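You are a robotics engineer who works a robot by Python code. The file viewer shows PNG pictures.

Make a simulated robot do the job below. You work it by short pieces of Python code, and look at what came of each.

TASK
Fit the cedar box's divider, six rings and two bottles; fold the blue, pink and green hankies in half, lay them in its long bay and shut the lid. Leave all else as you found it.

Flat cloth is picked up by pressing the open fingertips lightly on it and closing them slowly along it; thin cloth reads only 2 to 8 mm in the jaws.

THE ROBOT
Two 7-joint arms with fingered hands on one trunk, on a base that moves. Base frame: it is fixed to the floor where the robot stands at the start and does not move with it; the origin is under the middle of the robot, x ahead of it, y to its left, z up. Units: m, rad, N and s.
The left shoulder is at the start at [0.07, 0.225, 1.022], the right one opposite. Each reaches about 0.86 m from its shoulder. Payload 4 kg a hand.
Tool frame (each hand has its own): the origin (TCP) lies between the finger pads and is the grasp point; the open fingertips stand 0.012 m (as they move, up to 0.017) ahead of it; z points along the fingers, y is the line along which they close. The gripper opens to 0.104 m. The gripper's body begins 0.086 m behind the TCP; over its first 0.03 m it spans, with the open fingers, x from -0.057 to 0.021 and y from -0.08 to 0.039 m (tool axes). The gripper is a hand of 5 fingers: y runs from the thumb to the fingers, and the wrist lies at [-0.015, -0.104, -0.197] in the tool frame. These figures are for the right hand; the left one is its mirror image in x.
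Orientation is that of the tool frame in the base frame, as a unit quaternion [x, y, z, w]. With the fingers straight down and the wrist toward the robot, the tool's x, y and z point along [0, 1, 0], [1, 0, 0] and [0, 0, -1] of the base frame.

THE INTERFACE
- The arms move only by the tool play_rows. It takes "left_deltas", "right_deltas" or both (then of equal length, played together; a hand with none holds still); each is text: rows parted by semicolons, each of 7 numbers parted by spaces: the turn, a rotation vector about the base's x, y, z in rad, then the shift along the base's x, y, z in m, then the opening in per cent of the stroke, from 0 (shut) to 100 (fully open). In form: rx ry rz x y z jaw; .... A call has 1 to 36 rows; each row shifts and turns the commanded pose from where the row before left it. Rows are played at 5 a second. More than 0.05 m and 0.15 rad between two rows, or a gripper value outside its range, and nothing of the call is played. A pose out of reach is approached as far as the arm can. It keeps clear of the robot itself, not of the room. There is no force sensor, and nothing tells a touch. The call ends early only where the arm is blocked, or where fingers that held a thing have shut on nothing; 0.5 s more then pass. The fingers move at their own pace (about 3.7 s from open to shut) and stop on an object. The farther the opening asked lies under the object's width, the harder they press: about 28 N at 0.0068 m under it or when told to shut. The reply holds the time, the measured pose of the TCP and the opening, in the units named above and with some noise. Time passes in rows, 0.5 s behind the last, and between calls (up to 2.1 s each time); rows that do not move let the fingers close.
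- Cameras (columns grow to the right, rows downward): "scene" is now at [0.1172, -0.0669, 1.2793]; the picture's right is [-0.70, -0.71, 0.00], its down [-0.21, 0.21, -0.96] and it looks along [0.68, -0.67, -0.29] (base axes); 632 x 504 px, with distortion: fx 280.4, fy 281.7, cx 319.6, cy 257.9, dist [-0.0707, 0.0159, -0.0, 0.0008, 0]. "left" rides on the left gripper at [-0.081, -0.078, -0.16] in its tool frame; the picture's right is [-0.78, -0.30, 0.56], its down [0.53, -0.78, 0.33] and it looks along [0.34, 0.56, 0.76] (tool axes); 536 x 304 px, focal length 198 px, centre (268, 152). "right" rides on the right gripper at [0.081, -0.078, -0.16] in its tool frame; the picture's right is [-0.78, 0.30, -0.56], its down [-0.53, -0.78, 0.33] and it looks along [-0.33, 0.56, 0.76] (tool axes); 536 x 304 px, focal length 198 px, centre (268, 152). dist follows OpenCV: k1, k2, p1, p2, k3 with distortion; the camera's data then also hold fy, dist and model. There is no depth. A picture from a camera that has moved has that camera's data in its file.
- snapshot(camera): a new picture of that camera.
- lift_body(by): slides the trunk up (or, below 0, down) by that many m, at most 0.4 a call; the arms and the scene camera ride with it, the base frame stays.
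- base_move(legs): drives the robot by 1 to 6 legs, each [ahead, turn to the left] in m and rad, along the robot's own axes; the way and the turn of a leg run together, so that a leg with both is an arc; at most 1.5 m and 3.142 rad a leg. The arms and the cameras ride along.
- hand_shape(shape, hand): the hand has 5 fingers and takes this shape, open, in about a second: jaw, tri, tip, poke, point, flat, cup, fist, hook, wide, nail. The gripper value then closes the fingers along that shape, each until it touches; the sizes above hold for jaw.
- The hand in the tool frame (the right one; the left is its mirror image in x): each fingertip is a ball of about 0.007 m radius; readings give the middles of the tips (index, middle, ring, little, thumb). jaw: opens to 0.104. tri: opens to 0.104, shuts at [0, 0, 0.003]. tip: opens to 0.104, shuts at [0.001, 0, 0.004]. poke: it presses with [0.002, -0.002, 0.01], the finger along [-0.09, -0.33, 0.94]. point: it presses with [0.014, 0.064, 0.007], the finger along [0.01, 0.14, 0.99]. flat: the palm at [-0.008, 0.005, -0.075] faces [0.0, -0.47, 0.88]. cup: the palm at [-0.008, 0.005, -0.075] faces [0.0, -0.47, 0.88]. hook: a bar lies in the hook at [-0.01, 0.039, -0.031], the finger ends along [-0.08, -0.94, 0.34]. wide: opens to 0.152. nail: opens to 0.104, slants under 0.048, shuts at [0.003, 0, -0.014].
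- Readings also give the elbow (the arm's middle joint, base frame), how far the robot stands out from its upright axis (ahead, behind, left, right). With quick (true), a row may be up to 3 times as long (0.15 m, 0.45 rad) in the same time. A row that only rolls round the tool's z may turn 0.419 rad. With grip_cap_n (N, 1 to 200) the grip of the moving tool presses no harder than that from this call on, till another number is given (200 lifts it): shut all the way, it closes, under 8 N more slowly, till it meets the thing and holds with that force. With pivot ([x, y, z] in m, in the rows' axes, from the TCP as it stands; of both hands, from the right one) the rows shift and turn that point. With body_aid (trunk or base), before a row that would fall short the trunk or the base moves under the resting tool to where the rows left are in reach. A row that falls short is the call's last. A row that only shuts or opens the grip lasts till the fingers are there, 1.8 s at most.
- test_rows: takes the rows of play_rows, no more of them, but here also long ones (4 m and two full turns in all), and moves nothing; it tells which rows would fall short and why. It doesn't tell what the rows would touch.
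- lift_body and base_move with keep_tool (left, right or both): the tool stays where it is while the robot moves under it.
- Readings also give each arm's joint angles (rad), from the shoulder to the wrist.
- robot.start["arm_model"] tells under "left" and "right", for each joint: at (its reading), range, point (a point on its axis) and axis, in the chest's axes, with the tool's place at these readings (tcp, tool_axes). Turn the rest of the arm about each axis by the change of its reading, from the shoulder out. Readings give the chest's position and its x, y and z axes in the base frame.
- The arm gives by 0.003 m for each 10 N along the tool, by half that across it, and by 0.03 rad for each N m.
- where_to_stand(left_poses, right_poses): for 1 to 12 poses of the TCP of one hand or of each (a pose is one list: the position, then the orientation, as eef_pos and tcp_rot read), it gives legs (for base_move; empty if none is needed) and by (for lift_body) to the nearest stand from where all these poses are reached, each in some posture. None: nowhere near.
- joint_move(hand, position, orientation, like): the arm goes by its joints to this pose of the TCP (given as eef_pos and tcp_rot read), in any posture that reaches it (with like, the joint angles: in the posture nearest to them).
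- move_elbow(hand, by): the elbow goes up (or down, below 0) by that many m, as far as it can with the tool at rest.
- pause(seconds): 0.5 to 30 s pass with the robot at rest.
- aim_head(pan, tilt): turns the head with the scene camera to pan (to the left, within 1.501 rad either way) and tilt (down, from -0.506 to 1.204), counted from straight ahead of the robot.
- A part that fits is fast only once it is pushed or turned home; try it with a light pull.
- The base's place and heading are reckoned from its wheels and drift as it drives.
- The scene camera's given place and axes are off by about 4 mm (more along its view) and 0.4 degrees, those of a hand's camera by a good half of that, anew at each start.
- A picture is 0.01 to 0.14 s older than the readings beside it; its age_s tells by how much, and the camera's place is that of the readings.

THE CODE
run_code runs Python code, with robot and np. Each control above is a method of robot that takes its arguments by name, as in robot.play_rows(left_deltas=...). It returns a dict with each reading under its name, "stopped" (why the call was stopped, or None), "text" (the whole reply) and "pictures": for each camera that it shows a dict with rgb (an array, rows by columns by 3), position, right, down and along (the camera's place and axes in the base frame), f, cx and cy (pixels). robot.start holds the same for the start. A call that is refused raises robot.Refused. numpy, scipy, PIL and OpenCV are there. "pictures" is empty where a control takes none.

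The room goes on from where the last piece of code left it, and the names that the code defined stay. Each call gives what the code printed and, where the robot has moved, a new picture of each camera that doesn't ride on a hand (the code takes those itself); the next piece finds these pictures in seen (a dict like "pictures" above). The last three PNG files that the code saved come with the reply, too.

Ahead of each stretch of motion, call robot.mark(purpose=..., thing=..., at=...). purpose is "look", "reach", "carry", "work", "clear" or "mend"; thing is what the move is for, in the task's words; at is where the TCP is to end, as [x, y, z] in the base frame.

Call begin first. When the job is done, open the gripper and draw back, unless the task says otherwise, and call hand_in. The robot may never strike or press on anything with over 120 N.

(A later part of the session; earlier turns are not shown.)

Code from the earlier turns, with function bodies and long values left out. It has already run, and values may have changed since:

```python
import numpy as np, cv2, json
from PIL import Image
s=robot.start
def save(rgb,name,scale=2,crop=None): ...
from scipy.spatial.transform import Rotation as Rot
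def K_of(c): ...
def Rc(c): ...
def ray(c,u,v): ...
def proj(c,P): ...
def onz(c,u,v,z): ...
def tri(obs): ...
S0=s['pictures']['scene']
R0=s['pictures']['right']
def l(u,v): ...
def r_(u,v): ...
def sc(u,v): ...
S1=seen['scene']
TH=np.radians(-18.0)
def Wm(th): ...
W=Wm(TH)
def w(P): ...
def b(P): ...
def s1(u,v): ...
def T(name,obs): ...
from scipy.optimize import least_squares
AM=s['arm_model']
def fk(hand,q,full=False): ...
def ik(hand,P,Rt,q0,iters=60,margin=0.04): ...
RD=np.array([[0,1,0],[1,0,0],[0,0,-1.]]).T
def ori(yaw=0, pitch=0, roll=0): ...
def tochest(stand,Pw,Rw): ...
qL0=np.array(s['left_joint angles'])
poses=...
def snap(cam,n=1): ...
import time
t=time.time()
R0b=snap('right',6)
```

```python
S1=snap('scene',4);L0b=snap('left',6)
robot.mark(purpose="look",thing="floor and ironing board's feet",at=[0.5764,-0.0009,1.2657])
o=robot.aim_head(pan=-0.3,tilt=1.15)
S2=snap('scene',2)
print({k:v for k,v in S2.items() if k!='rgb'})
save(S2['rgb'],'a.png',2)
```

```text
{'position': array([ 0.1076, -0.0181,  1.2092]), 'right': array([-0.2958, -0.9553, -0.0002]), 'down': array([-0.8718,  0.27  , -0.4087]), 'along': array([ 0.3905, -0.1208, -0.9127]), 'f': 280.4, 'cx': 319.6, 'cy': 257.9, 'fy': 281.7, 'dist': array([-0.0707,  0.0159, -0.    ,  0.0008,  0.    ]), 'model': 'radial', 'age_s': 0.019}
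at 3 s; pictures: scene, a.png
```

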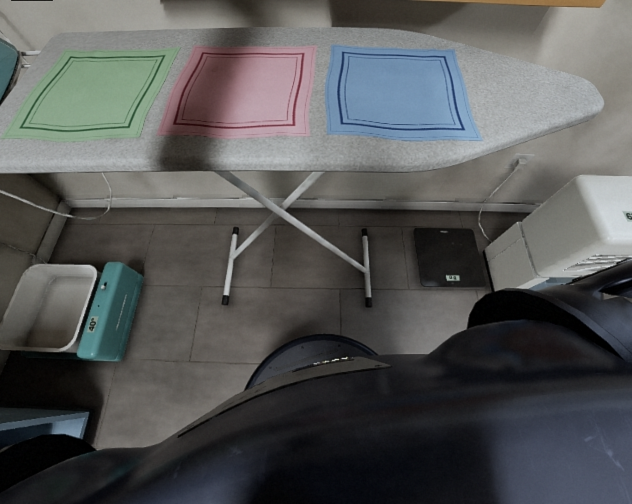

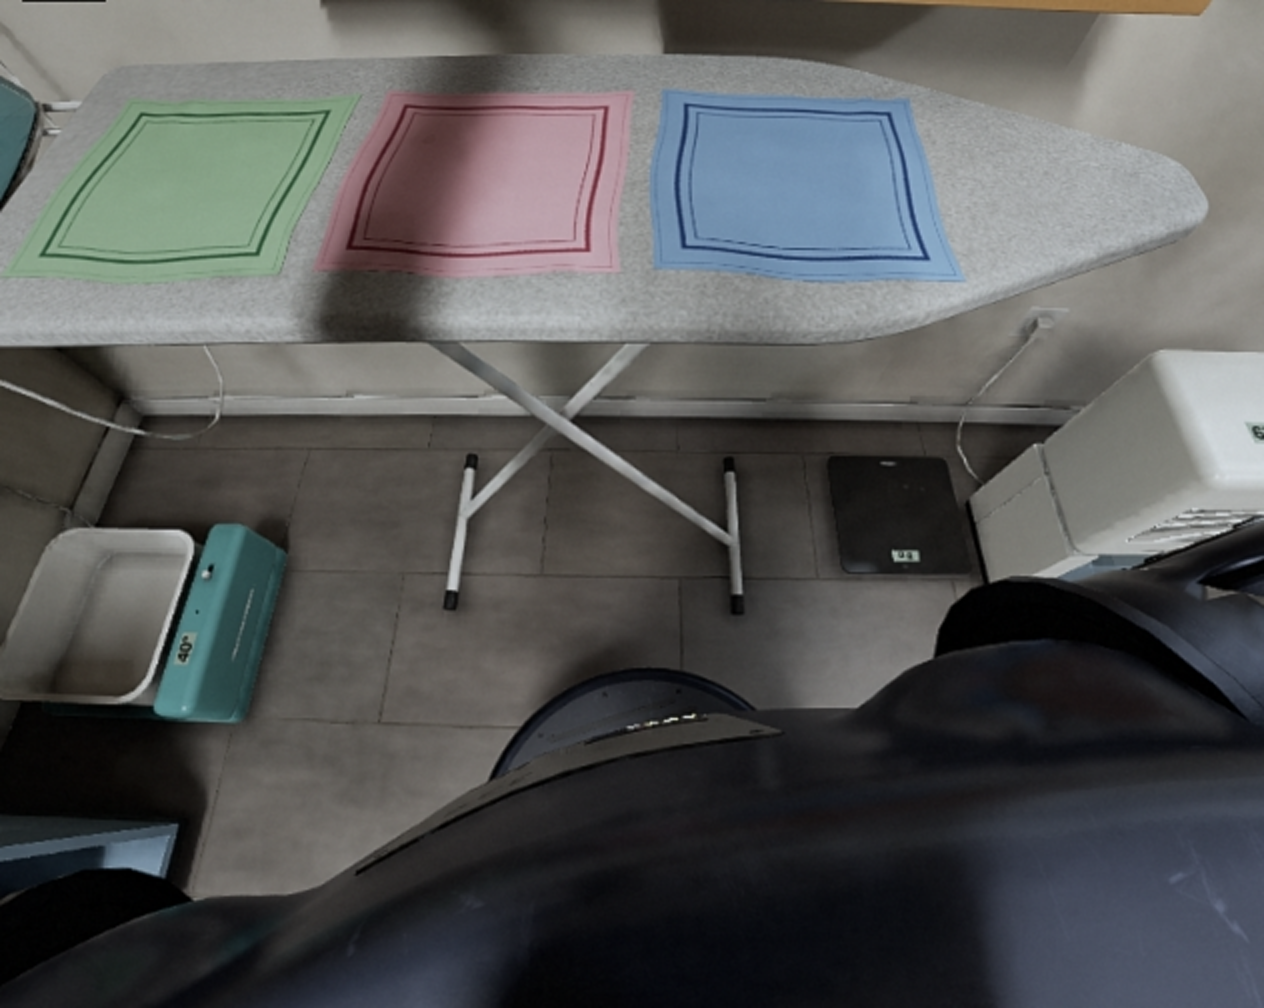

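```python
for nm,uv,z in [('footL',(450,606),0.012),('footR',(738,612),0.012),('footLf',(472,456),.012),('footRf',(728,460),.012),('edge',(600,342),0.85),('edge2',(100,346),0.85),('edge3',(830,342),0.85),('wall',(600,415),0),('wall2',(200,417),0),('wall3',(1000,423),0),('chest',(600,730),0.7),('chest',(600,730),1.0),('legx',(560,420),0.45),('shelfR',(1200,12),0.96)]:
    P=onz(S2,uv[0]/2,uv[1]/2,z);print(nm,P,w(P))
def s2(u,v):return (S2,u/2,v/2)
for nm,a,c in [('bFL',(664,89),(828,584)),('bNL',(655,268),(811,754)),('bFR',(909,100),(1063,622)),('bNR',(965,281),(1163,840)),('pFR',(635,93),(803,579)),('pNR',(619,272),(775,750)),('pFL',(389,93),(607,544)),('pNL',(315,270),(509,678)),('gFR',(362,95),(580,541)),('gNR',(278,275),(481,672)),('gFL',(129,101),(426,514))]:
    print(nm,w(onz(S2,a[0]/2,a[1]/2,0.87)),w(onz(S1,c[0]/2,c[1]/2,0.87)))
poses={'r1':([0.85,0.33,0.99],0,0,0),'r2':([0.914,0.306,0.99],-90,0,-25),'r2b':([0.914,0.306,0.99],-45,0,0),'r2c':([0.914,0.306,0.99],90,0,25),'div':([0.925,0.12,1.04],0,15,0),'slot':([0.81,-0.31,1.08],-90,0,0),'slot+':([0.81,-0.31,1.08],90,0,0),'peg':([0.77,-0.41,1.02],0,0,0),'peg-':([0.77,-0.41,1.02],-90,0,-25),'sock':([0.86,-0.41,1.03],0,0,0),'sock-':([0.86,-0.41,1.03],-90,0,-25)}
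print(ori(-90,0,-25)[:,2],ori(90,0,25)[:,2],ori(0,15,0)[:,2])
for stand in [(0.2,0.02,-25,1.2),(0.2,0.02,-35,1.2),(0.2,0.02,-45,1.2),(0.2,0.02,-55,1.2),(0.17,-0.04,-45,1.2),(0.2,0.02,-45,1.3)]:
    out=[]
    for nm,(P,yaw,pi,ro) in poses.items():
        Pc,Rcx=tochest(stand,P,ori(yaw,pi,ro))
        best=min((ik('left',Pc,Rcx,q0) for q0 in [qL0,[1.2,0.2,-0.5,1.0,0.5,-1,0],[1.2,0.5,-1.5,1.0,1.5,-1,0]]),key=lambda x:x[1])
        out.append(f"{nm}:{best[1]:.3f}")
    print(stand,out)
```

```text
footL [0.5361 0.2861 0.012 ] [0.4215 0.4377 0.012 ]
footR [ 0.3375 -0.3146  0.012 ] [ 0.4182 -0.1949  0.012 ]
footLf [0.8965 0.1712 0.012 ] [0.7997 0.4399 0.012 ]
footRf [ 0.698  -0.4287  0.012 ] [ 0.7963 -0.192   0.012 ]
edge [ 0.4195 -0.0809  0.85  ] [0.424  0.0527 0.85  ]
edge2 [0.5556 0.3372 0.85  ] [0.4242 0.4924 0.85  ]
edge3 [ 0.3645 -0.2628  0.85  ] [ 0.4278 -0.1373  0.85  ]
wall [ 0.9254 -0.1654  0.    ] [0.9312 0.1287 0.    ]
wall2 [1.2518 0.8658 0.    ] [0.923  1.2102 0.    ]
wall3 [ 0.5986 -1.1632  0.    ] [ 0.9288 -0.9213  0.    ]
chest [0.144 0.006 0.7  ] [0.1351 0.0502 0.7   ]
chest [ 0.1225 -0.0082  1.    ] [0.1191 0.0301 1.    ]
legx [ 0.6311 -0.0464  0.45  ] [0.6145 0.1509 0.45  ]
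shelfR [ 0.5486 -0.7002  0.96  ] [ 0.7381 -0.4964  0.96  ]
bFL [ 0.7553 -0.001   0.87  ] [ 0.7267 -0.0025  0.87  ]
bNL [0.4868 0.0082 0.87  ] [0.4715 0.0033 0.87  ]
bFR [ 0.7473 -0.2623  0.87  ] [ 0.7302 -0.2594  0.87  ]
bNR [ 0.481  -0.2552  0.87  ] [ 0.4669 -0.2511  0.87  ]
pFR [0.7472 0.0297 0.87  ] [0.7283 0.0271 0.87  ]
pNR [0.4818 0.0382 0.87  ] [0.4668 0.0325 0.87  ]
pFL [0.7531 0.2952 0.87  ] [0.7312 0.2826 0.87  ]
pNL [0.4871 0.3011 0.87  ] [0.4718 0.2846 0.87  ]
gFR [0.7509 0.3246 0.87  ] [0.7271 0.3201 0.87  ]
gNR [0.4821 0.3332 0.87  ] [0.4701 0.3146 0.87  ]
gFL [0.7549 0.5931 0.87  ] [0.7268 0.5688 0.87  ]
[-0.4226 -0.     -0.9063] [-0.4226  0.     -0.9063] [ 0.2588  0.     -0.9659]
(0.2, 0.02, -25, 1.2) ['r1:0.000', 'r2:0.038', 'r2b:0.000', 'r2c:0.000', 'div:0.000', 'slot:0.000', 'slot+:0.088', 'peg:0.031', 'peg-:0.056', 'sock:0.057', 'sock-:0.106']
(0.2, 0.02, -35, 1.2) ['r1:0.000', 'r2:0.025', 'r2b:0.000', 'r2c:0.000', 'div:0.000', 'slot:0.000', 'slot+:0.056', 'peg:0.000', 'peg-:0.024', 'sock:0.023', 'sock-:0.079']
(0.2, 0.02, -45, 1.2) ['r1:0.000', 'r2:0.020', 'r2b:0.000', 'r2c:0.000', 'div:0.000', 'slot:0.000', 'slot+:0.026', 'peg:0.000', 'peg-:0.000', 'sock:0.000', 'sock-:0.048']
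(0.2, 0.02, -55, 1.2) ['r1:0.000', 'r2:0.023', 'r2b:0.000', 'r2c:0.000', 'div:0.000', 'slot:0.000', 'slot+:0.000', 'peg:0.000', 'peg-:0.000', 'sock:0.000', 'sock-:0.018']
(0.17, -0.04, -45, 1.2) ['r1:0.000', 'r2:0.063', 'r2b:0.000', 'r2c:0.000', 'div:0.000', 'slot:0.000', 'slot+:0.005', 'peg:0.000', 'peg-:0.000', 'sock:0.000', 'sock-:0.040']
(0.2, 0.02, -45, 1.3) ['r1:0.000', 'r2:0.030', 'r2b:0.000', 'r2c:0.000', 'div:0.000', 'slot:0.000', 'slot+:0.020', 'peg:0.000', 'peg-:0.000', 'sock:0.000', 'sock-:0.051']
at 3 s; pictures: none, as the robot has not moved
```

```python
def show(o,keys=('time_s','left_eef_pos','left_width','right_eef_pos','right_width','robot x, y, heading','chest position')):
    global last
    last=o
    print('stopped:',o['stopped'],{k:o[k] for k in keys if k in o})
robot.mark(purpose="reach",thing="divider",at=[0.58,-0.45,1.266])
o=robot.lift_body(by=0.2,keep_tool='both');show(o)
print(o['left_joint angles'],o['right_joint angles'])
# leg 1 straight, leg 2 arc
for d1,d2,turn in [(0.145,0.07,-68)]:
    h=np.radians(18);p=np.array([0,0.])+d1*np.array([np.cos(h),np.sin(h)])
    t=np.radians(turn);ch=d2*np.sin(t/2)/(t/2);p=p+ch*np.array([np.cos(h+t/2),np.sin(h+t/2)]);print(p)
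o=robot.base_move(legs=[[0.145,0],[0.07,float(np.radians(-68))]]);show(o)
print(o['text'])
o=robot.aim_head(pan=0.45,tilt=0.6)
S3=snap('scene',4);L1=snap('left',6)
save(S3['rgb'],'a.png',2);save(L1['rgb'],'l.png',2.5)
```

```text
stopped: None {'time_s': 6.6, 'left_eef_pos': [0.5765, -0.0005, 1.2653], 'left_width': 0.1036, 'right_eef_pos': [0.3347, -0.5118, 1.3389], 'right_width': 0.1036, 'robot x, y, heading': [-0.0012, -0.0025, 0.001], 'chest position': [0.0002, -0.0003, 1.2215]}
[2.234, 0.246, -1.751, 1.408, 1.618, -1.401, 1.157] [0.621, 1.754, 0.325, 1.649, 1.784, -1.85, 0.14]
[0.2013 0.0266]
stopped: None {'time_s': 11.1, 'left_eef_pos': [0.4048, -0.5767, 1.2661], 'left_width': 0.1036, 'right_eef_pos': [-0.1587, -0.5316, 1.3394], 'right_width': 0.1036, 'robot x, y, heading': [0.1969, -0.0368, -1.209], 'chest position': [0.2008, -0.0377, 1.2215]}
time_s: 11.1
left_eef_pos: [0.4048, -0.5767, 1.2661]
left_tcp_rot: [0.984, 0.181, 0.0, 0.0]
left_width: 0.1036
left_shape: jaw
left_fingertips: [[-0.0058, 0.0576, 0.0025], [0.0107, 0.0589, 0.0038], [0.0272, 0.0601, 0.0002], [0.0424, 0.0577, -0.0195], [0.0002, -0.059, 0.0021]]
left_joint angles: [2.234, 0.246, -1.749, 1.407, 1.616, -1.403, 1.155]
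left_elbow: [0.584, -0.243, 1.419]
right_eef_pos: [-0.1587, -0.5316, 1.3394]
right_tcp_rot: [0.984, 0.18, -0.001, 0.0]
right_width: 0.1036
right_shape: jaw
right_fingertips: [[0.0063, 0.0583, 0.0031], [-0.0113, 0.0596, 0.0044], [-0.0276, 0.0593, -0.0001], [-0.0431, 0.0563, -0.0184], [-0.0004, -0.0593, 0.0017]]
right_joint angles: [0.621, 1.754, 0.325, 1.649, 1.784, -1.85, 0.141]
right_elbow: [-0.296, -0.276, 1.287]
trunk travel left (down, up): [-0.717, 0.223]
robot x, y, heading: [0.1969, -0.0368, -1.209]
stands out: [0.65, 0.27, 0.36, 0.61]
chest position: [0.2008, -0.0377, 1.2215]
chest axes: [[0.3545, -0.935, -0.0001], [0.935, 0.3545, -0.0003], [0.0003, 0.0, 1.0]]
head pan, tilt: [-0.3, 1.15]
at 13 s; pictures: scene, a.png, l.png
```

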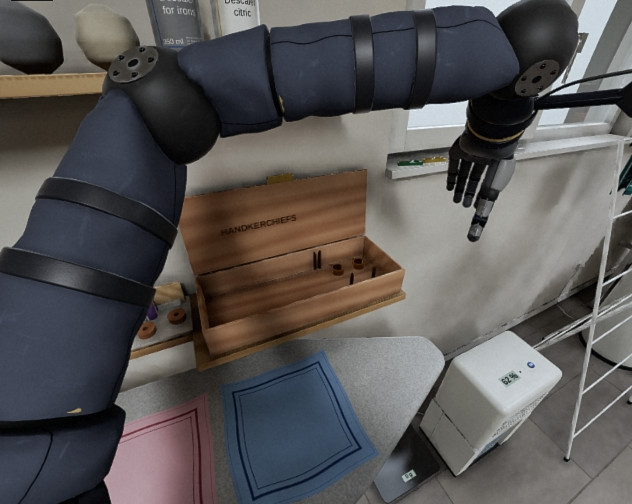

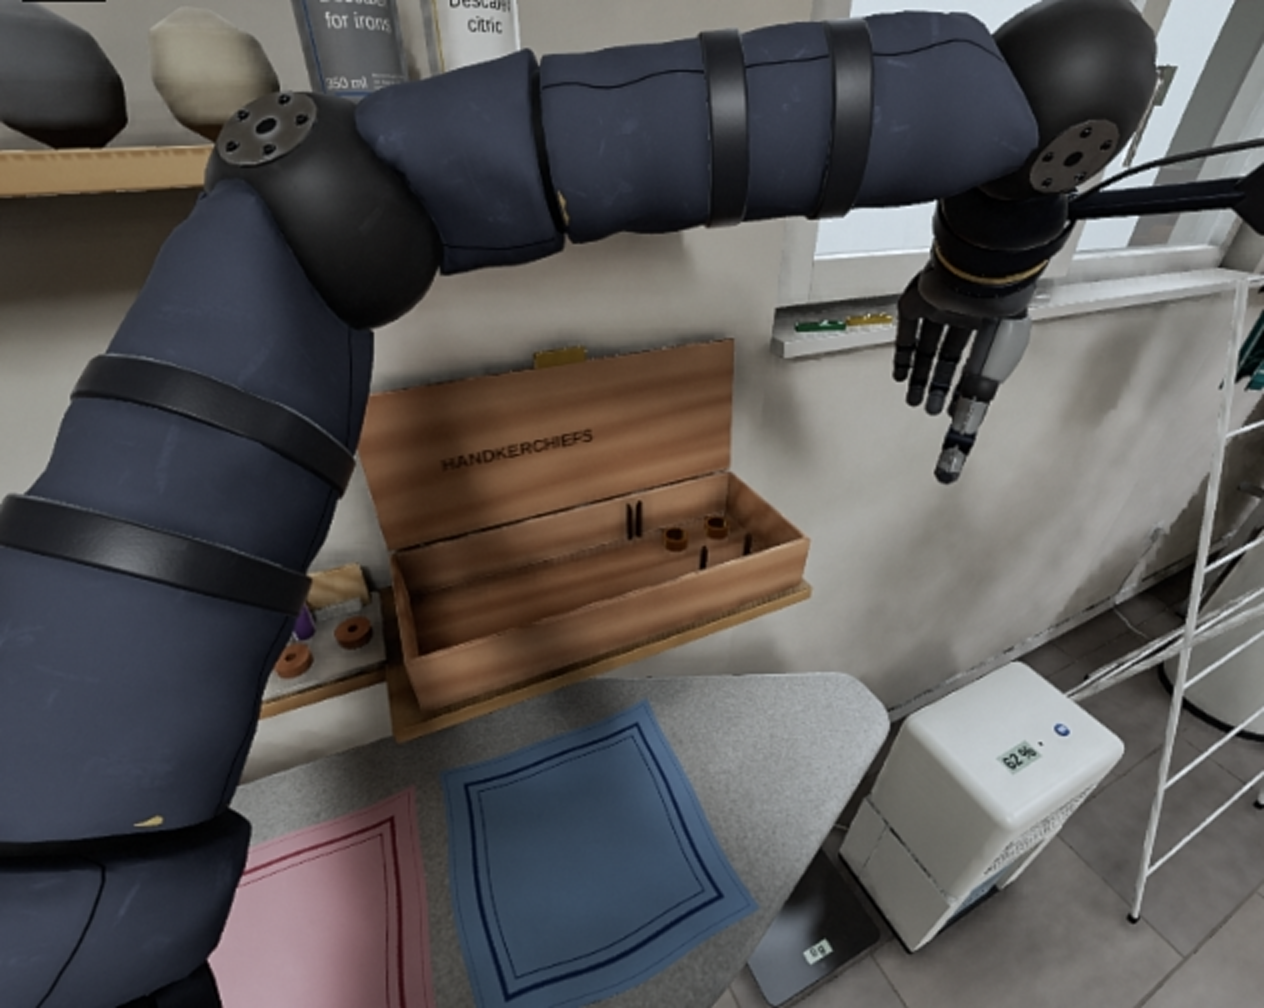

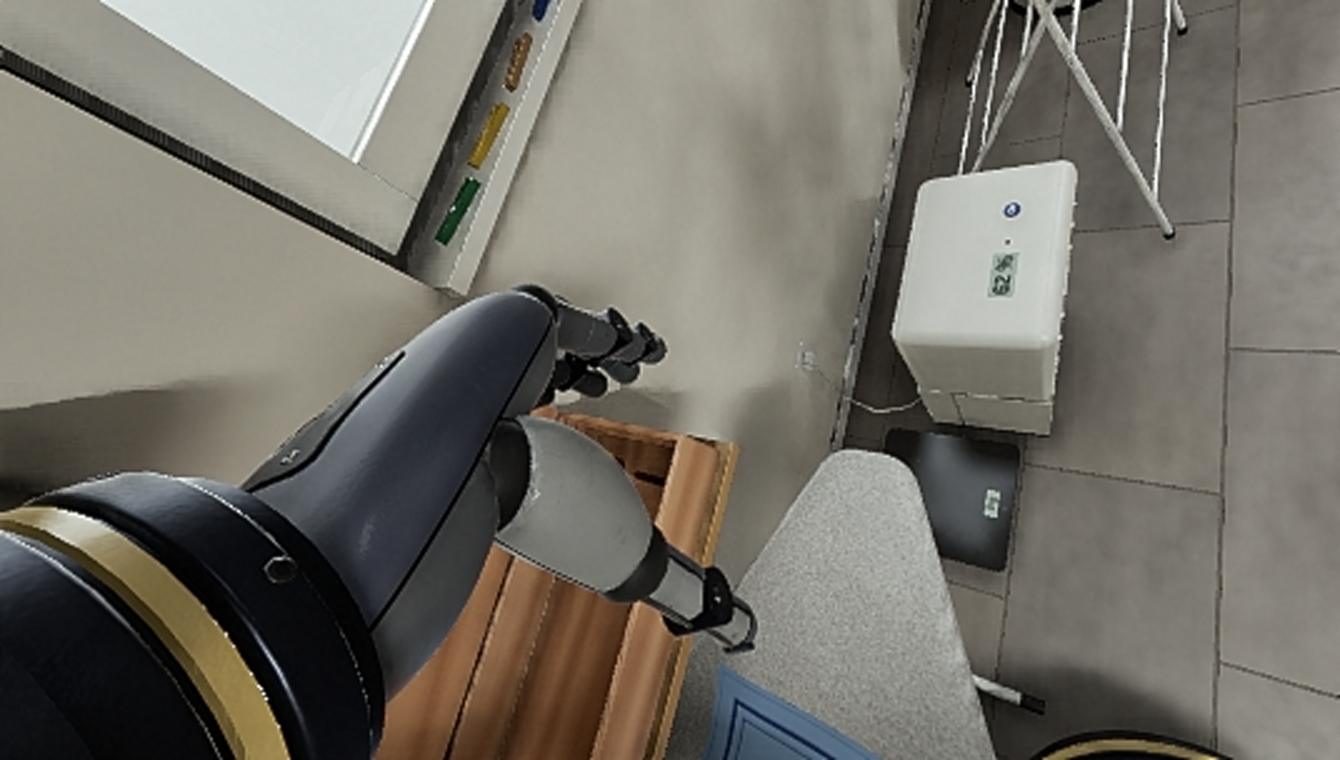

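```python
from scipy.spatial.transform import Slerp
def quatR(q): return Rot.from_quat(q).as_matrix()
def meas(hand,o=None):
    o=o or last
    return w(o[hand+'_eef_pos']),W.T@quatR(o[hand+'_tcp_rot'])
CMD={h:[*meas(h),100.] for h in ('left','right')}
def dense(start,wps,rnd=0.03,n=400):
    # polyline in pose space with rounded corners; returns dense samples and arc parameter
    P=[np.array(start[0],float)];R=[start[1]];J=[start[2]]
    for wp in wps:
        P.append(np.array(wp[0],float) if wp[0] is not None else P[-1]);R.append(wp[1] if wp[1] is not None else R[-1]);J.append(wp[2] if len(wp)>2 and wp[2] is not None else J[-1])
    return np.array(P),Rot.from_matrix(np.array(R)),np.array(J,float)
def plan(hands,v=0.04,wmax=0.12,acc=0.012,rnd=0.025,vend=None):
    # hands: {hand:[(P,R,jaw),...]} same number of waypoints; returns {hand:[(P,R,jaw) per row]}
    D={h:dense(CMD[h],wp) for h,wp in hands.items()}
    n=len(next(iter(hands.values())))
    L=np.zeros(n)
    for h,(P,R,J) in D.items():
        dl=np.linalg.norm(np.diff(P,axis=0),axis=1);da=(R[1:]*R[:-1].inv()).magnitude()*0.04/wmax
        L=np.maximum(L,np.maximum(dl,da))
    L=np.maximum(L,1e-4);S=np.r_[0,np.cumsum(L)];tot=S[-1]
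    ve=vend if vend is not None else acc
    ss=np.linspace(0,tot,2000);vv=np.minimum(v,np.minimum(np.sqrt((acc*.6)**2+2*acc*ss),np.sqrt((ve*.6)**2+2*min(acc,ve)*(tot-ss))))
    tt=np.r_[0,np.cumsum(np.diff(ss)/vv[1:])];N=max(1,int(np.ceil(tt[-1])))
    sr=np.interp(np.arange(1,N+1)*tt[-1]/N,tt,ss)
    out={}
    for h,(P,R,J) in D.items():
        sl=Slerp(S,R);rows=[]
        for s_ in sr:
            hw=min(rnd,s_,tot-s_);sm=np.clip(s_+np.linspace(-1,1,9)*max(hw,0),0,tot)
            p=np.array([np.interp(sm,S,P[:,k]).mean() for k in range(3)])
            rows.append((p,sl(sm).mean().as_matrix(),float(np.interp(min(s_,tot),S,J))))
        out[h]=rows
    return out
def totext(h,rows,start=None):
    p0,R0_,_=start or CMD[h];t=[]
    for p,R,j in rows:
        rv=W@Rot.from_matrix(R@R0_.T).as_rotvec();d=W@(p-p0)
        t.append(' '.join(f'{x:.5f}' for x in [*rv,*d])+f' {min(100,max(0,j)):.1f}');p0,R0_=p,R
    return '; '.join(t)
def test(pl):
    n=len(next(iter(pl.values())));st=max(1,int(np.ceil(n/36)))
    o=robot.test_rows(**{h+'_deltas':totext(h,r[::-1][::st][::-1]) for h,r in pl.items()});print(n,'rows:',o['text'][:900]);return o
def play(pl,quiet=False,**kw):
    global last
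    n=len(next(iter(pl.values())))
    for i in range(0,n,36):
        o=robot.play_rows(**{h+'_deltas':totext(h,r[i:i+36]) for h,r in pl.items()},**kw);last=o
        for h,r in pl.items(): CMD[h]=list(r[i:i+36][-1])
        if o['stopped']:
            print('STOPPED',o['stopped']);print(o['text'][:600])
            for h in pl: CMD[h][0],CMD[h][1]=meas(h)
            break
    if not quiet:
        for h in pl: rep(h)
    return o
def rep(h):
    P,R=meas(h)
    print(f"t={last['time_s']} {h}: P",P,'err mm',np.round((P-CMD[h][0])*1000,1),'rot err deg',np.round(np.degrees(Rot.from_matrix(R@CMD[h][1].T).as_rotvec()),1),'w',last[h+'_width'],'elbow',np.round(w(last[h+'_elbow']),3),'q',last[h+'_joint angles'],'chest z',last['chest position'][2])
def cw(c):
    # camera into the wall frame
    c=dict(c)
    for k in ('position','right','down','along'): c[k]=w(c[k])
    return c
last=o
print(CMD)
S3w=cw(S3)
for nm,uv,z in [('boxFLtop',(413,658),1.05),('boxFRtop',(808,540),1.05),('boxBLtop',(393,551),1.05),('boxBRtop',(729,471),1.05),('sock1',(675,534),1.0),('sock2',(716,523),1.0),('peg1',(704,548),1.03),('peg2',(749,535),1.03),('slot',(634,502),1.04),('lidTR',(734,340),1.232)]:
    print(nm,onz(S3w,uv[0]/2,uv[1]/2,z))
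pl=plan({'left':[([0.72,-0.33,1.16],ori(-10),None),([0.72,0.0,1.16],ori(0),None),([0.85,0.12,1.12],ori(0,15),None)]})
o=test(pl);print(o.keys())
```

```text
{'left': [array([ 0.5632, -0.4234,  1.2661]), array([[ 0.7788,  0.6272,  0.    ],
       [ 0.6272, -0.7788,  0.    ],
       [ 0.    ,  0.    , -1.    ]]), 100.0], 'right': [array([ 0.0133, -0.5546,  1.3394]), array([[ 0.7801,  0.6257, -0.0018],
       [ 0.6257, -0.7801, -0.0009],
       [-0.002 , -0.0004, -1.    ]]), 100.0]}
boxFLtop [ 0.723  -0.0111  1.05  ]
boxFRtop [ 0.7112 -0.4639  1.05  ]
boxBLtop [ 0.9027 -0.0102  1.05  ]
boxBRtop [ 0.8915 -0.4685  1.05  ]
sock1 [ 0.85   -0.3599  1.    ]
sock2 [ 0.8482 -0.4241  1.    ]
peg1 [ 0.7735 -0.3577  1.03  ]
peg2 [ 0.772  -0.4232  1.03  ]
slot [ 0.8902 -0.3172  1.04  ]
lidTR [ 0.9134 -0.4717  1.232 ]
22 rows: left hand would fall short: row 17, 18, 19, 20 (row 17: joint 1, 6 at its end (1 is at the shoulder); short by 0.02 m and 0.017 rad; another posture of the arm reaches the last pose; with body_aid the robot looks for a place from which the rows are in reach)
left fingertips at the last pose, as now bent (base frame): [[0.897, -0.172, 1.132], [0.904, -0.156, 1.132], [0.909, -0.14, 1.136], [0.906, -0.123, 1.153], [0.792, -0.131, 1.103]]
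dict_keys(['stopped', 'text', 'left hand would fall short', 'left fingertips at the last pose, as now bent (base frame)', 'pictures'])
at 13 s; pictures: scene
```

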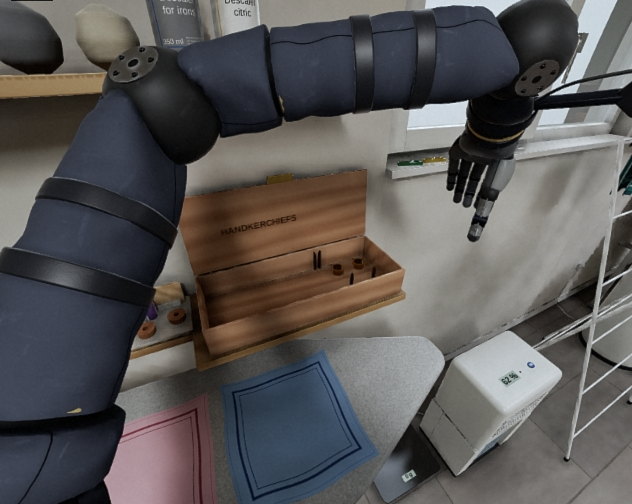

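```python
def chest():
    return w(last['chest position']),W.T@np.array(last['chest axes']).T
def ikw(hand,P,R,q0,ch=None,**k):
    c,Cm=ch or chest()
    return ik(hand,Cm.T@(np.array(P)-c),Cm.T@R,q0,**k)
def joints_w(hand,q,ch=None):
    c,Cm=ch or chest()
    p,R,pts,ax=fk(hand,q,True);return pts@Cm.T+c
rng=np.random.default_rng(0)
def family(hand,P,R,n=40,ch=None):
    lo,hi=np.array(AM[hand]['range']).T;sol=[]
    for i in range(n):
        q,e=ikw(hand,P,R,rng.uniform(lo,hi),ch=ch,margin=0.02)
        if e<1e-3: sol.append((joints_w(hand,q,ch)[3],q,np.minimum(q-lo,hi-q).min()))
    sol.sort(key=lambda x:x[0][2]);return sol
def pf(nm,hand,P,R,k=5,**kw):
    sol=family(hand,P,R,**kw);print(nm,len(sol))
    if sol:
        for i in np.unique(np.linspace(0,len(sol)-1,k).astype(int)): print('   elbow',np.round(sol[i][0],2),'q',np.round(sol[i][1],2),'margin',round(sol[i][2],2))
print(chest())
pf('now','left',*meas('left'))
pf('over box','left',[0.75,-0.3,1.15],ori(-10))
pf('mid','left',[0.75,0.0,1.15],ori(0))
pf('div','left',[0.92,0.12,1.04],ori(0,15))
pf('slot','left',[0.81,-0.32,1.06],ori(-90))
pf('ring','left',[0.86,0.12,0.99],ori(0))
pf('ring -90','left',[0.91,0.3,0.99],ori(-90,0,25))
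pf('peg','left',[0.77,-0.42,1.03],ori(0))
```

```text
(array([0.2021, 0.0257, 1.2215]), array([[ 0.6264,  0.7795, -0.0001],
       [-0.7795,  0.6264, -0.0003],
       [-0.0001,  0.0002,  1.    ]]))
now 9
   elbow [ 0.64 -0.13  1.27] q [ 1.68  0.11 -0.91  1.41 -2.26  1.97 -2.17] margin 0.03
   elbow [ 0.66 -0.09  1.34] q [ 1.91  0.23 -1.28  1.41  1.23 -1.74  1.11] margin 0.27
   elbow [ 0.65 -0.08  1.36] q [ 2.    0.25 -1.41  1.41  1.34 -1.65  1.13] margin 0.36
   elbow [ 0.54 -0.03  1.5 ] q [ 2.6   0.06 -2.32  1.41 -0.98  1.   -2.13] margin 0.25
   elbow [ 0.53 -0.03  1.5 ] q [ 2.62  0.04 -2.36  1.41  2.21 -0.97  0.99] margin 0.21
over box 26
   elbow [ 0.51 -0.18  1.09] q [ 1.06 -0.37  0.18  1.67 -0.92 -1.99  0.17] margin 0.02
   elbow [ 0.5  -0.18  1.09] q [ 1.06 -0.38  0.19  1.67 -0.93 -1.98  0.16] margin 0.03
   elbow [0.73 0.03 1.3 ] q [ 1.86  0.67 -1.58  1.67  1.16 -1.78  1.61] margin 0.23
   elbow [0.7  0.04 1.38] q [-0.93  2.55  1.07  1.67 -1.71  1.48 -1.45] margin 0.02
   elbow [0.63 0.02 1.46] q [ 2.49  0.36 -2.55  1.67 -1.4   1.12 -1.45] margin 0.02
mid 24
   elbow [ 0.55 -0.18  1.12] q [ 1.21 -0.29  0.67  2.38 -1.28 -1.99 -0.8 ] margin 0.02
   elbow [ 0.53 -0.19  1.15] q [ 1.29 -0.38  0.75  2.38 -1.33 -1.87 -0.84] margin 0.02
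   elbow [0.69 0.3  1.24] q [-0.62  1.59  1.14  2.38  1.29 -1.97  1.54] margin 0.04
   elbow [0.69 0.31 1.25] q [ 0.05  1.62  0.46  2.38 -1.84  1.94 -1.6 ] margin 0.07
   elbow [ 0.39 -0.01  1.53] q [ 2.95 -0.33  2.43  2.38  0.79  0.26  2.76] margin 0.02
div 30
   elbow [0.59 0.24 0.97] q [-0.04  0.67  0.83  2.12  0.31 -1.65  0.38] margin 0.36
   elbow [ 0.62 -0.12  1.1 ] q [ 1.18 -0.02  1.37  2.12 -0.53 -1.46 -1.01] margin 0.38
   elbow [0.59 0.39 1.16] q [-1.13  1.14  1.22  2.12 -2.49  1.25 -2.03] margin 0.02
   elbow [0.6  0.38 1.31] q [ 0.89  2.02 -1.18  2.12 -2.45  0.94 -1.61] margin 0.39
   elbow [0.62 0.16 1.48] q [ 2.84  0.55  2.3   2.12  0.03 -0.5   2.98] margin 0.02
slot 28
   elbow [ 0.66 -0.04  1.06] q [ 0.96  0.29 -0.03  1.37 -2.46  1.79  2.63] margin 0.21
   elbow [ 0.55 -0.17  1.11] q [ 1.18 -0.27  0.79  1.37  2.84  1.92  1.97] margin 0.03
   elbow [0.74 0.08 1.31] q [ 1.97  0.81 -2.11  1.37  2.08 -0.77 -0.32] margin 0.45
   elbow [0.72 0.06 1.36] q [-0.97  2.47  0.62  1.37 -0.63  0.6   2.6 ] margin 0.09
   elbow [ 0.56 -0.13  1.4 ] q [ 2.19 -0.17  2.55  1.37 -1.72 -1.01 -1.71] margin 0.02
ring 28
   elbow [0.57 0.24 0.96] q [-0.06  0.6   0.84  2.16  0.37 -1.88  0.37] margin 0.13
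   elbow [0.58 0.35 1.06] q [-0.56  0.92  0.9   2.16  0.69 -1.61  0.81] margin 0.35
   elbow [ 0.62 -0.14  1.15] q [ 1.36 -0.07  1.55  2.16 -0.8  -1.44 -1.18] margin 0.33
   elbow [0.61 0.34 1.37] q [ 0.44  2.13 -0.99  2.16  0.93 -0.75  1.63] margin 0.35
   elbow [0.63 0.16 1.47] q [ 2.84  0.59  2.31  2.16  0.19 -0.32  2.82] margin 0.13
ring -90 25
   elbow [0.61 0.28 1.01] q [-0.08  0.81  1.45  1.41 -2.08  1.98  1.4 ] margin 0.02
   elbow [0.54 0.39 1.08] q [-0.79  0.88  1.39  1.41  1.65 -1.5  -1.63] margin 0.36
   elbow [0.54 0.42 1.23] q [ 1.5   2.17 -1.71  1.42  2.36 -1.   -1.87] margin 0.39
   elbow [0.68 0.24 1.39] q [2.82 0.96 1.72 1.41 1.09 1.18 0.14] margin 0.15
   elbow [0.65 0.28 1.39] q [-0.09  2.16 -1.45  1.41  0.9   1.06  0.23] margin 0.4
peg 16
   elbow [ 0.58 -0.14  1.08] q [ 1.08 -0.1  -0.31  1.06 -0.37 -1.83  1.01] margin 0.17
   elbow [ 0.5  -0.18  1.09] q [ 1.06 -0.37  0.18  1.06 -0.9  -1.66  0.77] margin 0.03
   elbow [ 0.68 -0.1   1.21] q [ 1.51  0.27 -1.44  1.06 -2.32  1.69 -1.53] margin 0.31
   elbow [ 0.65 -0.11  1.32] q [ 1.9   0.17 -2.24  1.06 -1.63  1.31 -1.37] margin 0.33
   elbow [ 0.62 -0.12  1.35] q [ 2.01  0.05 -2.53  1.06  1.79 -1.15  1.76] margin 0.03
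at 13 s; pictures: none, as the robot has not moved
```

```python
def best_low(hand,P,R,ch,q0=(0.8,0.2,0.5,1.6,-0.3,-1.4,0)):
    c,Cm=ch;lo,hi=np.array(AM[hand]['range']).T
    Pc=Cm.T@(np.array(P)-c);Rt=Cm.T@R
    def f(q):
        p,Rr,pts,ax=fk(hand,q,True)
        m=np.minimum(q-lo,hi-q)
        return np.r_[100*(p-Pc),25*Rot.from_matrix(Rt@Rr.T).as_rotvec(),0.5*np.maximum(0,0.45-m),0.3*(pts[3][2]+0.33)]
    r=least_squares(f,np.clip(q0,lo+.01,hi-.01),bounds=(lo,hi));q=r.x
    return q,np.linalg.norm(r.fun[:6])/100,joints_w(hand,q,ch)[3],np.minimum(q-lo,hi-q).min()
c,Cm=chest()
KP={'over box':([0.75,-0.3,1.13],ori(-10)),'mid':([0.78,0.0,1.1],ori(0)),'div':([0.92,0.12,1.04],ori(0,15)),'divup':([0.82,0.0,1.14],ori(-40,0)),'slot':([0.81,-0.32,1.06],ori(-90)),'slotup':([0.81,-0.32,1.14],ori(-90)),'ring':([0.86,0.12,0.99],ori(0)),'ringfar':([0.91,0.3,0.99],ori(-90,0,25)),'ringfar2':([0.91,0.3,0.99],ori(60,0,-25)),'peg':([0.77,-0.42,1.03],ori(0)),'peg-45':([0.77,-0.42,1.03],ori(-45)),'peg-90':([0.77,-0.42,1.03],ori(-90,0,25)),'sock':([0.85,-0.42,1.02],ori(0)),'sock-45':([0.85,-0.42,1.02],ori(-45))}
for z in (1.28,1.34,1.40):
    print('trunk',z)
    for nm,(P,R) in KP.items():
        q,e,el,m=best_low('left',P,R,(np.array([c[0],c[1],z]),Cm));print(f'  {nm:9s} e={e:.3f} m={m:.2f}',np.round(el,2),np.round(q,2))
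# upper shelf edge: plane through two views
def edge_uz(c1,uv1,c2,uv2):
    o1,r1=ray(c1,*uv1);o2,r2=ray(c2,*uv2)
    t=np.linalg.solve(np.array([[r1[0],-r2[0]],[r1[2],-r2[2]]]),(o2-o1)[[0,2]]);return o1+r1*t[0]
print('shelf top edge',edge_uz(S3w,(50,75),cw(S0),(150,75)),'bottom',edge_uz(S3w,(50,96),cw(S0),(150,89)))
```

```text
trunk 1.28
  over box  e=0.000 m=0.04 [ 0.52 -0.13  1.08] [ 0.84 -0.23  0.03  1.73 -0.7  -1.97  0.35]
  mid       e=0.000 m=0.11 [ 0.51 -0.13  1.08] [ 0.84 -0.29  0.81  2.39 -0.85 -1.87 -0.56]
  div       e=0.000 m=0.42 [0.56 0.12 0.98] [ 0.21  0.29  0.93  2.09  0.05 -1.54 -0.04]
  divup     e=0.000 m=0.15 [ 0.57 -0.17  1.35] [ 1.79 -0.25  1.55  2.17 -1.15 -1.61 -1.72]
  slot      e=0.000 m=0.44 [0.68 0.01 1.1 ] [ 0.87  0.46 -0.25  1.37  0.89 -1.57 -0.43]
  slotup    e=0.000 m=0.43 [0.72 0.02 1.17] [ 1.1   0.59 -0.48  1.36  1.1  -1.57 -0.29]
  ring      e=0.000 m=0.35 [ 0.57 -0.07  1.04] [ 0.76 -0.05  1.31  2.12 -0.41 -1.64 -0.73]
  ringfar   e=0.000 m=0.44 [0.55 0.35 1.09] [-0.53  0.79  1.31  1.37  1.45 -1.57 -1.73]
  ringfar2  e=0.000 m=0.49 [0.54 0.16 0.98] [ 0.1   0.34  1.27  1.92 -0.1  -1.52  0.77]
  peg       e=0.000 m=0.24 [ 0.59 -0.12  1.12] [ 1.02 -0.01 -0.48  1.05 -0.21 -1.76  1.15]
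  peg-45    e=0.000 m=0.45 [ 0.59 -0.09  1.08] [ 0.86  0.05 -0.25  1.3   0.03 -1.52  0.32]
  peg-90    e=0.000 m=0.45 [ 0.58 -0.07  1.06] [ 0.78  0.05 -0.22  1.4   0.16 -1.4  -0.59]
  sock      e=0.000 m=0.44 [ 0.62 -0.13  1.16] [ 1.16  0.04 -0.47  0.71 -0.14 -1.52  1.11]
  sock-45   e=0.000 m=0.45 [ 0.61 -0.1   1.11] [ 0.98  0.05 -0.07  1.    0.   -1.34  0.14]
trunk 1.34
  over box  e=0.000 m=0.10 [ 0.52 -0.09  1.1 ] [ 0.7  -0.15 -0.04  1.74 -0.59 -1.9   0.48]
  mid       e=0.000 m=0.13 [ 0.49 -0.05  1.06] [ 0.48 -0.18  0.71  2.38 -0.55 -1.88 -0.24]
  div       e=0.000 m=0.49 [0.52 0.12 1.02] [ 0.13  0.19  0.95  2.03  0.05 -1.35 -0.05]
  divup     e=0.000 m=0.33 [0.63 0.31 1.17] [-0.23  0.98  0.65  2.19  0.98 -1.57  0.37]
  slot      e=0.000 m=0.45 [ 0.64 -0.01  1.12] [ 0.75  0.3  -0.05  1.34  0.69 -1.56 -0.6 ]
  slotup    e=0.000 m=0.44 [0.69 0.02 1.18] [ 0.92  0.5  -0.31  1.38  0.95 -1.57 -0.39]
  ring      e=0.000 m=0.44 [0.5  0.07 1.02] [ 0.23  0.05  1.05  2.05 -0.05 -1.57 -0.23]
  ringfar   e=0.000 m=0.44 [0.55 0.32 1.12] [-0.39  0.71  1.26  1.28  1.32 -1.56 -1.87]
  ringfar2  e=0.000 m=0.65 [0.52 0.15 1.03] [ 0.07  0.24  1.28  1.84 -0.1  -1.34  0.79]
  peg       e=0.000 m=0.35 [ 0.59 -0.11  1.17] [ 0.96  0.02 -0.57  0.98 -0.14 -1.66  1.26]
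  peg-45    e=0.000 m=0.45 [ 0.58 -0.07  1.12] [ 0.78  0.05 -0.26  1.25  0.02 -1.38  0.33]
  peg-90    e=0.000 m=0.45 [ 0.57 -0.06  1.1 ] [ 0.7   0.05 -0.22  1.35  0.15 -1.26 -0.6 ]
  sock      e=0.000 m=0.44 [ 0.61 -0.12  1.21] [ 1.12  0.04 -0.55  0.61 -0.09 -1.39  1.2 ]
  sock-45   e=0.000 m=0.45 [ 0.6  -0.09  1.16] [ 0.92  0.05 -0.08  0.92  0.   -1.2   0.15]
trunk 1.4
  over box  e=0.000 m=0.20 [ 0.52 -0.06  1.14] [ 0.58 -0.08 -0.11  1.72 -0.49 -1.81  0.61]
  mid       e=0.000 m=0.19 [0.46 0.06 1.08] [ 0.15 -0.03  0.58  2.33 -0.29 -1.79  0.13]
  div       e=0.000 m=0.51 [0.49 0.12 1.08] [ 0.08  0.11  0.95  1.92  0.06 -1.15 -0.06]
  divup     e=0.000 m=0.35 [0.58 0.28 1.16] [-0.18  0.74  0.59  2.17  0.79 -1.57  0.2 ]
  slot      e=0.000 m=0.48 [ 0.6  -0.03  1.16] [ 0.68  0.13  0.16  1.27  0.49 -1.52 -0.8 ]
  slotup    e=0.000 m=0.44 [0.66 0.   1.19] [ 0.78  0.36 -0.12  1.36  0.76 -1.56 -0.53]
  ring      e=0.000 m=0.47 [0.47 0.12 1.07] [ 0.04  0.07  0.96  1.93  0.04 -1.37 -0.06]
  ringfar   e=0.000 m=0.45 [0.55 0.29 1.15] [-0.24  0.64  1.27  1.16  1.17 -1.56 -2.03]
  ringfar2  e=0.000 m=0.58 [0.5  0.14 1.08] [ 0.05  0.18  1.28  1.72 -0.11 -1.15  0.81]
  peg       e=0.000 m=0.44 [ 0.59 -0.1   1.22] [ 0.94  0.04 -0.69  0.87 -0.07 -1.52  1.36]
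  peg-45    e=0.000 m=0.45 [ 0.57 -0.06  1.16] [ 0.72  0.05 -0.27  1.15  0.   -1.23  0.36]
  peg-90    e=0.000 m=0.45 [ 0.56 -0.05  1.15] [ 0.64  0.05 -0.24  1.25  0.14 -1.1  -0.6 ]
  sock      e=0.000 m=0.32 [ 0.61 -0.13  1.28] [ 1.18  0.03 -0.94  0.35  0.23 -1.18  1.34]
  sock-45   e=0.000 m=0.45 [ 0.6  -0.09  1.21] [ 0.88  0.05 -0.1   0.79  0.   -1.03  0.17]
shelf top edge [0.7799 0.0731 1.4552] bottom [0.7907 0.0851 1.434 ]
at 13 s; pictures: none, as the robot has not moved
```

```python
ch=(np.array([c[0],c[1],1.35]),Cm)
qn,e=ikw('left',*meas('left'),last['left_joint angles'],ch=ch);print(qn,e,joints_w('left',qn,ch)[3])
Pt,Rt=np.array([0.73,-0.33,1.15]),ori(-20)
q1,e,el,m=best_low('left',Pt,Rt,ch);print(q1,e,el,m)
for t in np.linspace(0,1,7):
    q=qn+(q1-qn)*t;p,R,pts,ax=fk('left',q,True);print(np.round(Cm@p+ch[0],3),np.round((Cm@R)[:,2],2),np.round(pts[3]@Cm.T+ch[0],2))
# what the hand camera would see from there
CAML=dict(p=None)
def camrel(cw_,P,R): return R.T@(cw_['position']-P),R.T@Rc(cw_).T
L1w=cw(L1);pl_,Rl_=camrel(L1w,*meas('left'));print(pl_,Rl_)
def fakecam(P,R,p=None,Rr=None):
    p=pl_ if p is None else p;Rr=Rl_ if Rr is None else Rr
    M=R@Rr;return dict(position=np.array(P)+R@p,right=M[:,0],down=M[:,1],along=M[:,2],f=197.8,cx=268.,cy=152.)
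pts=[[0.85,-0.36,1.0],[0.848,-0.424,1.0],[0.7735,-0.358,1.03],[0.772,-0.423,1.03],[0.89,-0.317,1.04],[0.725,-0.317,1.04]]
for P,R in [(Pt,Rt),([0.76,-0.28,1.14],ori(-20)),([0.78,-0.25,1.14],ori(-20)),([0.78,-0.25,1.14],ori(-40))]:
    print(P,np.round(proj(fakecam(P,R),pts)*2.5).tolist())
```

```text
[ 2.0927  0.279  -1.885   1.6318  1.4219 -1.2353  1.3971] 1.3208903143963812e-05 [ 0.6551 -0.0625  1.5055]
[ 0.7306 -0.1094 -0.1369  1.7221 -0.4252 -1.9149  0.4646] 4.04362161555999e-05 [ 0.5375 -0.0941  1.1192] 0.09224174710229249
[ 0.563 -0.424  1.266] [ 0.  0. -1.] [ 0.66 -0.06  1.51]
[ 0.507 -0.459  1.274] [ 0.1  -0.1  -0.99] [ 0.66 -0.1   1.44]
[ 0.48  -0.485  1.302] [ 0.13 -0.25 -0.96] [ 0.65 -0.12  1.38]
[ 0.503 -0.496  1.33 ] [ 0.14 -0.37 -0.92] [ 0.64 -0.14  1.31]
[ 0.573 -0.483  1.325] [ 0.16 -0.38 -0.91] [ 0.61 -0.13  1.24]
[ 0.665 -0.431  1.263] [ 0.14 -0.25 -0.96] [ 0.58 -0.12  1.18]
[ 0.73 -0.33  1.15] [ 0. -0. -1.] [ 0.54 -0.09  1.12]
[-0.0808 -0.0769 -0.1587] [[-0.7761  0.5357  0.3327]
 [-0.2968 -0.7758  0.5568]
 [ 0.5564  0.3334  0.7611]]
[ 0.73 -0.33  1.15] [[722.0, 377.0], [779.0, 313.0], [772.0, 431.0], [845.0, 350.0], [629.0, 375.0], [776.0, 536.0]]
[0.76, -0.28, 1.14] [[788.0, 341.0], [852.0, 269.0], [861.0, 391.0], [945.0, 299.0], [686.0, 338.0], [878.0, 505.0]]
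[0.78, -0.25, 1.14] [[838.0, 320.0], [907.0, 244.0], [930.0, 368.0], [1023.0, 270.0], [731.0, 317.0], [959.0, 487.0]]
[0.78, -0.25, 1.14] [[774.0, 332.0], [810.0, 253.0], [867.0, 339.0], [911.0, 239.0], [678.0, 353.0], [930.0, 427.0]]
at 13 s; pictures: none, as the robot has not moved
```

```python
def jmove(hand,P,R,like):
    global last
    o=robot.joint_move(hand=hand,position=[float(x) for x in b(P)],orientation=[float(x) for x in Rot.from_matrix(W@R).as_quat()],like=[float(x) for x in like])
    last=o;CMD[hand][0]=np.array(P,float);CMD[hand][1]=R
    if o['stopped']: print('STOPPED',o['stopped'])
    rep(hand);return o
def mark(purpose,thing,P): robot.mark(purpose=purpose,thing=thing,at=[round(float(x),4) for x in b(P)])
Pt,Rt=np.array([0.75,-0.30,1.14]),ori(-20)
mark('reach','divider',Pt)
o=robot.lift_body(by=0.13,keep_tool='both');show(o)
q1,e,el,m=best_low('left',Pt,Rt,chest());print(q1,e,el,m)
jmove('left',Pt,Rt,q1)
VIEWS={}
def look(name,cam='left',n=6,scale=2.5,fn=None):
    c=cw(snap(cam,n));
    if cam!='scene':
        c['tool']=meas(cam)
    c['cam']=cam
    VIEWS[name]=c
    if fn is not False: save(c['rgb'],fn or name+'.png',scale if cam!='scene' else 2)
    return c
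look('L2');look('S4','scene',4)
```

```text
stopped: None {'time_s': 13.8, 'left_eef_pos': [0.4045, -0.5764, 1.2663], 'left_width': 0.1036, 'right_eef_pos': [-0.1589, -0.5315, 1.339], 'right_width': 0.1036, 'robot x, y, heading': [0.1969, -0.0367, -1.209], 'chest position': [0.2002, -0.0376, 1.2495]}
[ 0.9301 -0.2429  0.0856  1.7494 -0.6432 -2.0071  0.1484] 4.750344341876123e-05 [ 0.5293 -0.1458  1.074 ] 4.440892098500626e-16
t=16.0 left: P [ 0.7504 -0.2996  1.1396] err mm [ 0.4  0.4 -0.4] rot err deg [ 0.1 -0.2  0.1] w 0.1036 elbow [0.737 0.023 1.21 ] q [1.381, 0.663, -1.044, 1.754, 0.792, -1.913, 1.309] chest z 1.2511
at 16 s; pictures: scene, L2.png, S4.png
```

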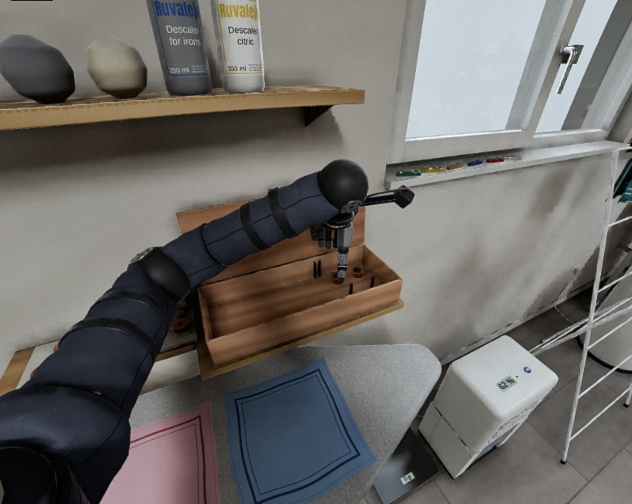

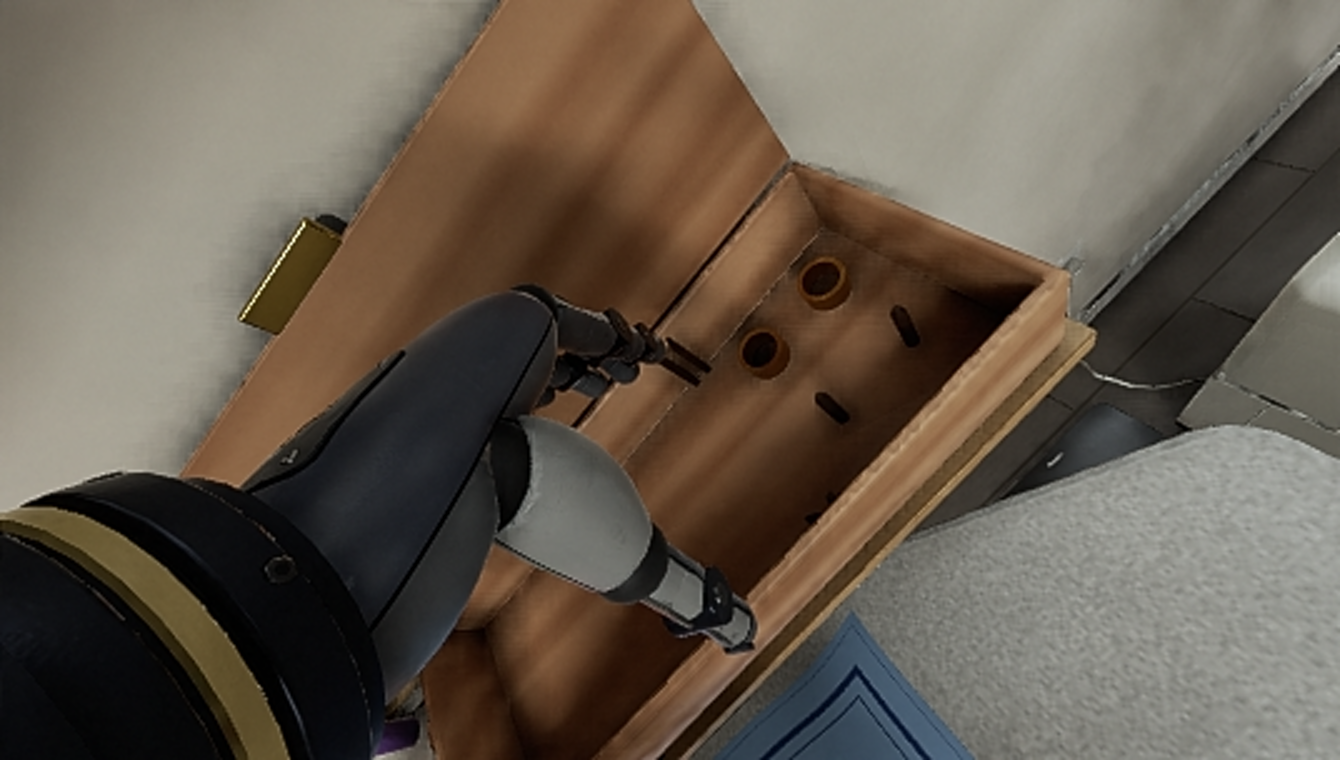

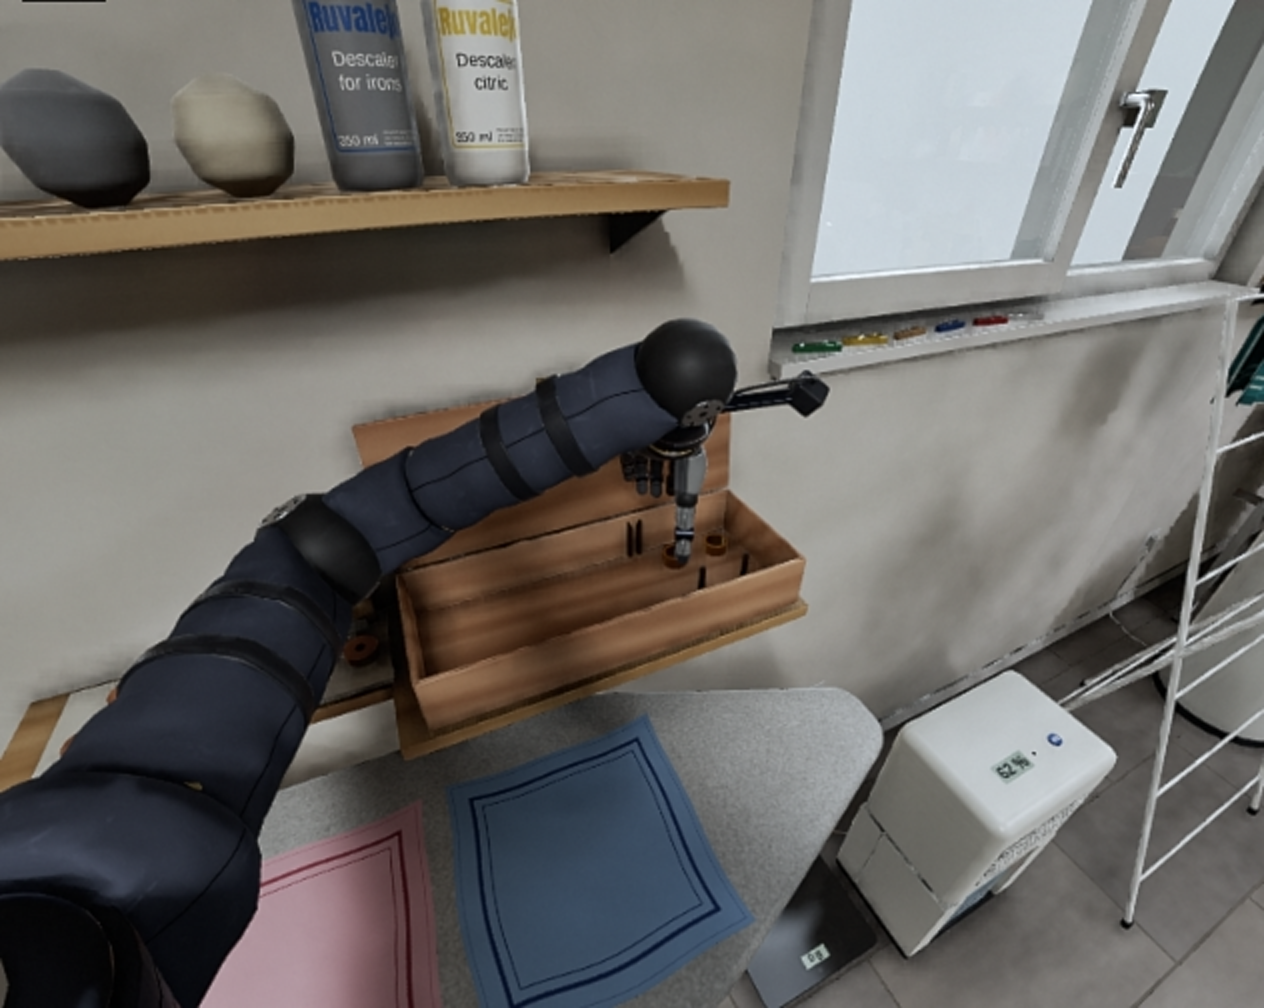

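```python
def zoom(c,crop,name,scale=8,gamma=0.7,pts=None,lines=None,grid=10):
    x0,y0,x1,y1=crop
    im=c['rgb'][y0:y1,x0:x1].astype(float)/255
    im=np.clip(cv2.resize(im**gamma,None,fx=scale,fy=scale,interpolation=cv2.INTER_CUBIC),0,1)
    im=np.ascontiguousarray((im*255).astype(np.uint8))
    f=lambda p:(np.array(p,float)-[x0,y0]+0.5)*scale-0.5
    if grid:
        for x in range((x0//grid+1)*grid,x1,grid):
            X=int(round(f([x,0])[0]));cv2.line(im,(X,0),(X,8),(255,255,0),1);cv2.putText(im,str(x),(X-12,22),0,0.4,(255,255,0),1)
        for y in range((y0//grid+1)*grid,y1,grid):
            Y=int(round(f([0,y])[1]));cv2.line(im,(0,Y),(8,Y),(255,255,0),1);cv2.putText(im,str(y),(10,Y+4),0,0.4,(255,255,0),1)
    if lines is not None:
        for L_ in lines:
            L_=np.array(L_,float)
            if len(L_)==2:L_=np.linspace(L_[0],L_[1],20)
            q=(L_-c['position'])@c['along']>0.02
            if q.sum()<2: continue
            pp=f(proj(c,L_[q]));cv2.polylines(im,[np.round(np.clip(pp,-1e5,1e5)*16).astype(np.int32)],False,(0,255,255),1,cv2.LINE_AA,4)
    if pts is not None:
        for p in f(proj(c,pts)): cv2.drawMarker(im,(int(round(p[0])),int(round(p[1]))),(0,255,0),cv2.MARKER_CROSS,10,1)
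    Image.fromarray(im).save(name)
    return f
def unz(crop,scale,X,Y): return ((X+.5)/scale-.5+crop[0],(Y+.5)/scale-.5+crop[1])
L2=look('L2',n=12,fn=False)
zoom(L2,(250,55,445,225),'a.png',7,0.6)
zoom(VIEWS['S4'],(300,235,410,315),'b.png',12,0.7)
```

```text
at 16 s; pictures: a.png, b.png
```

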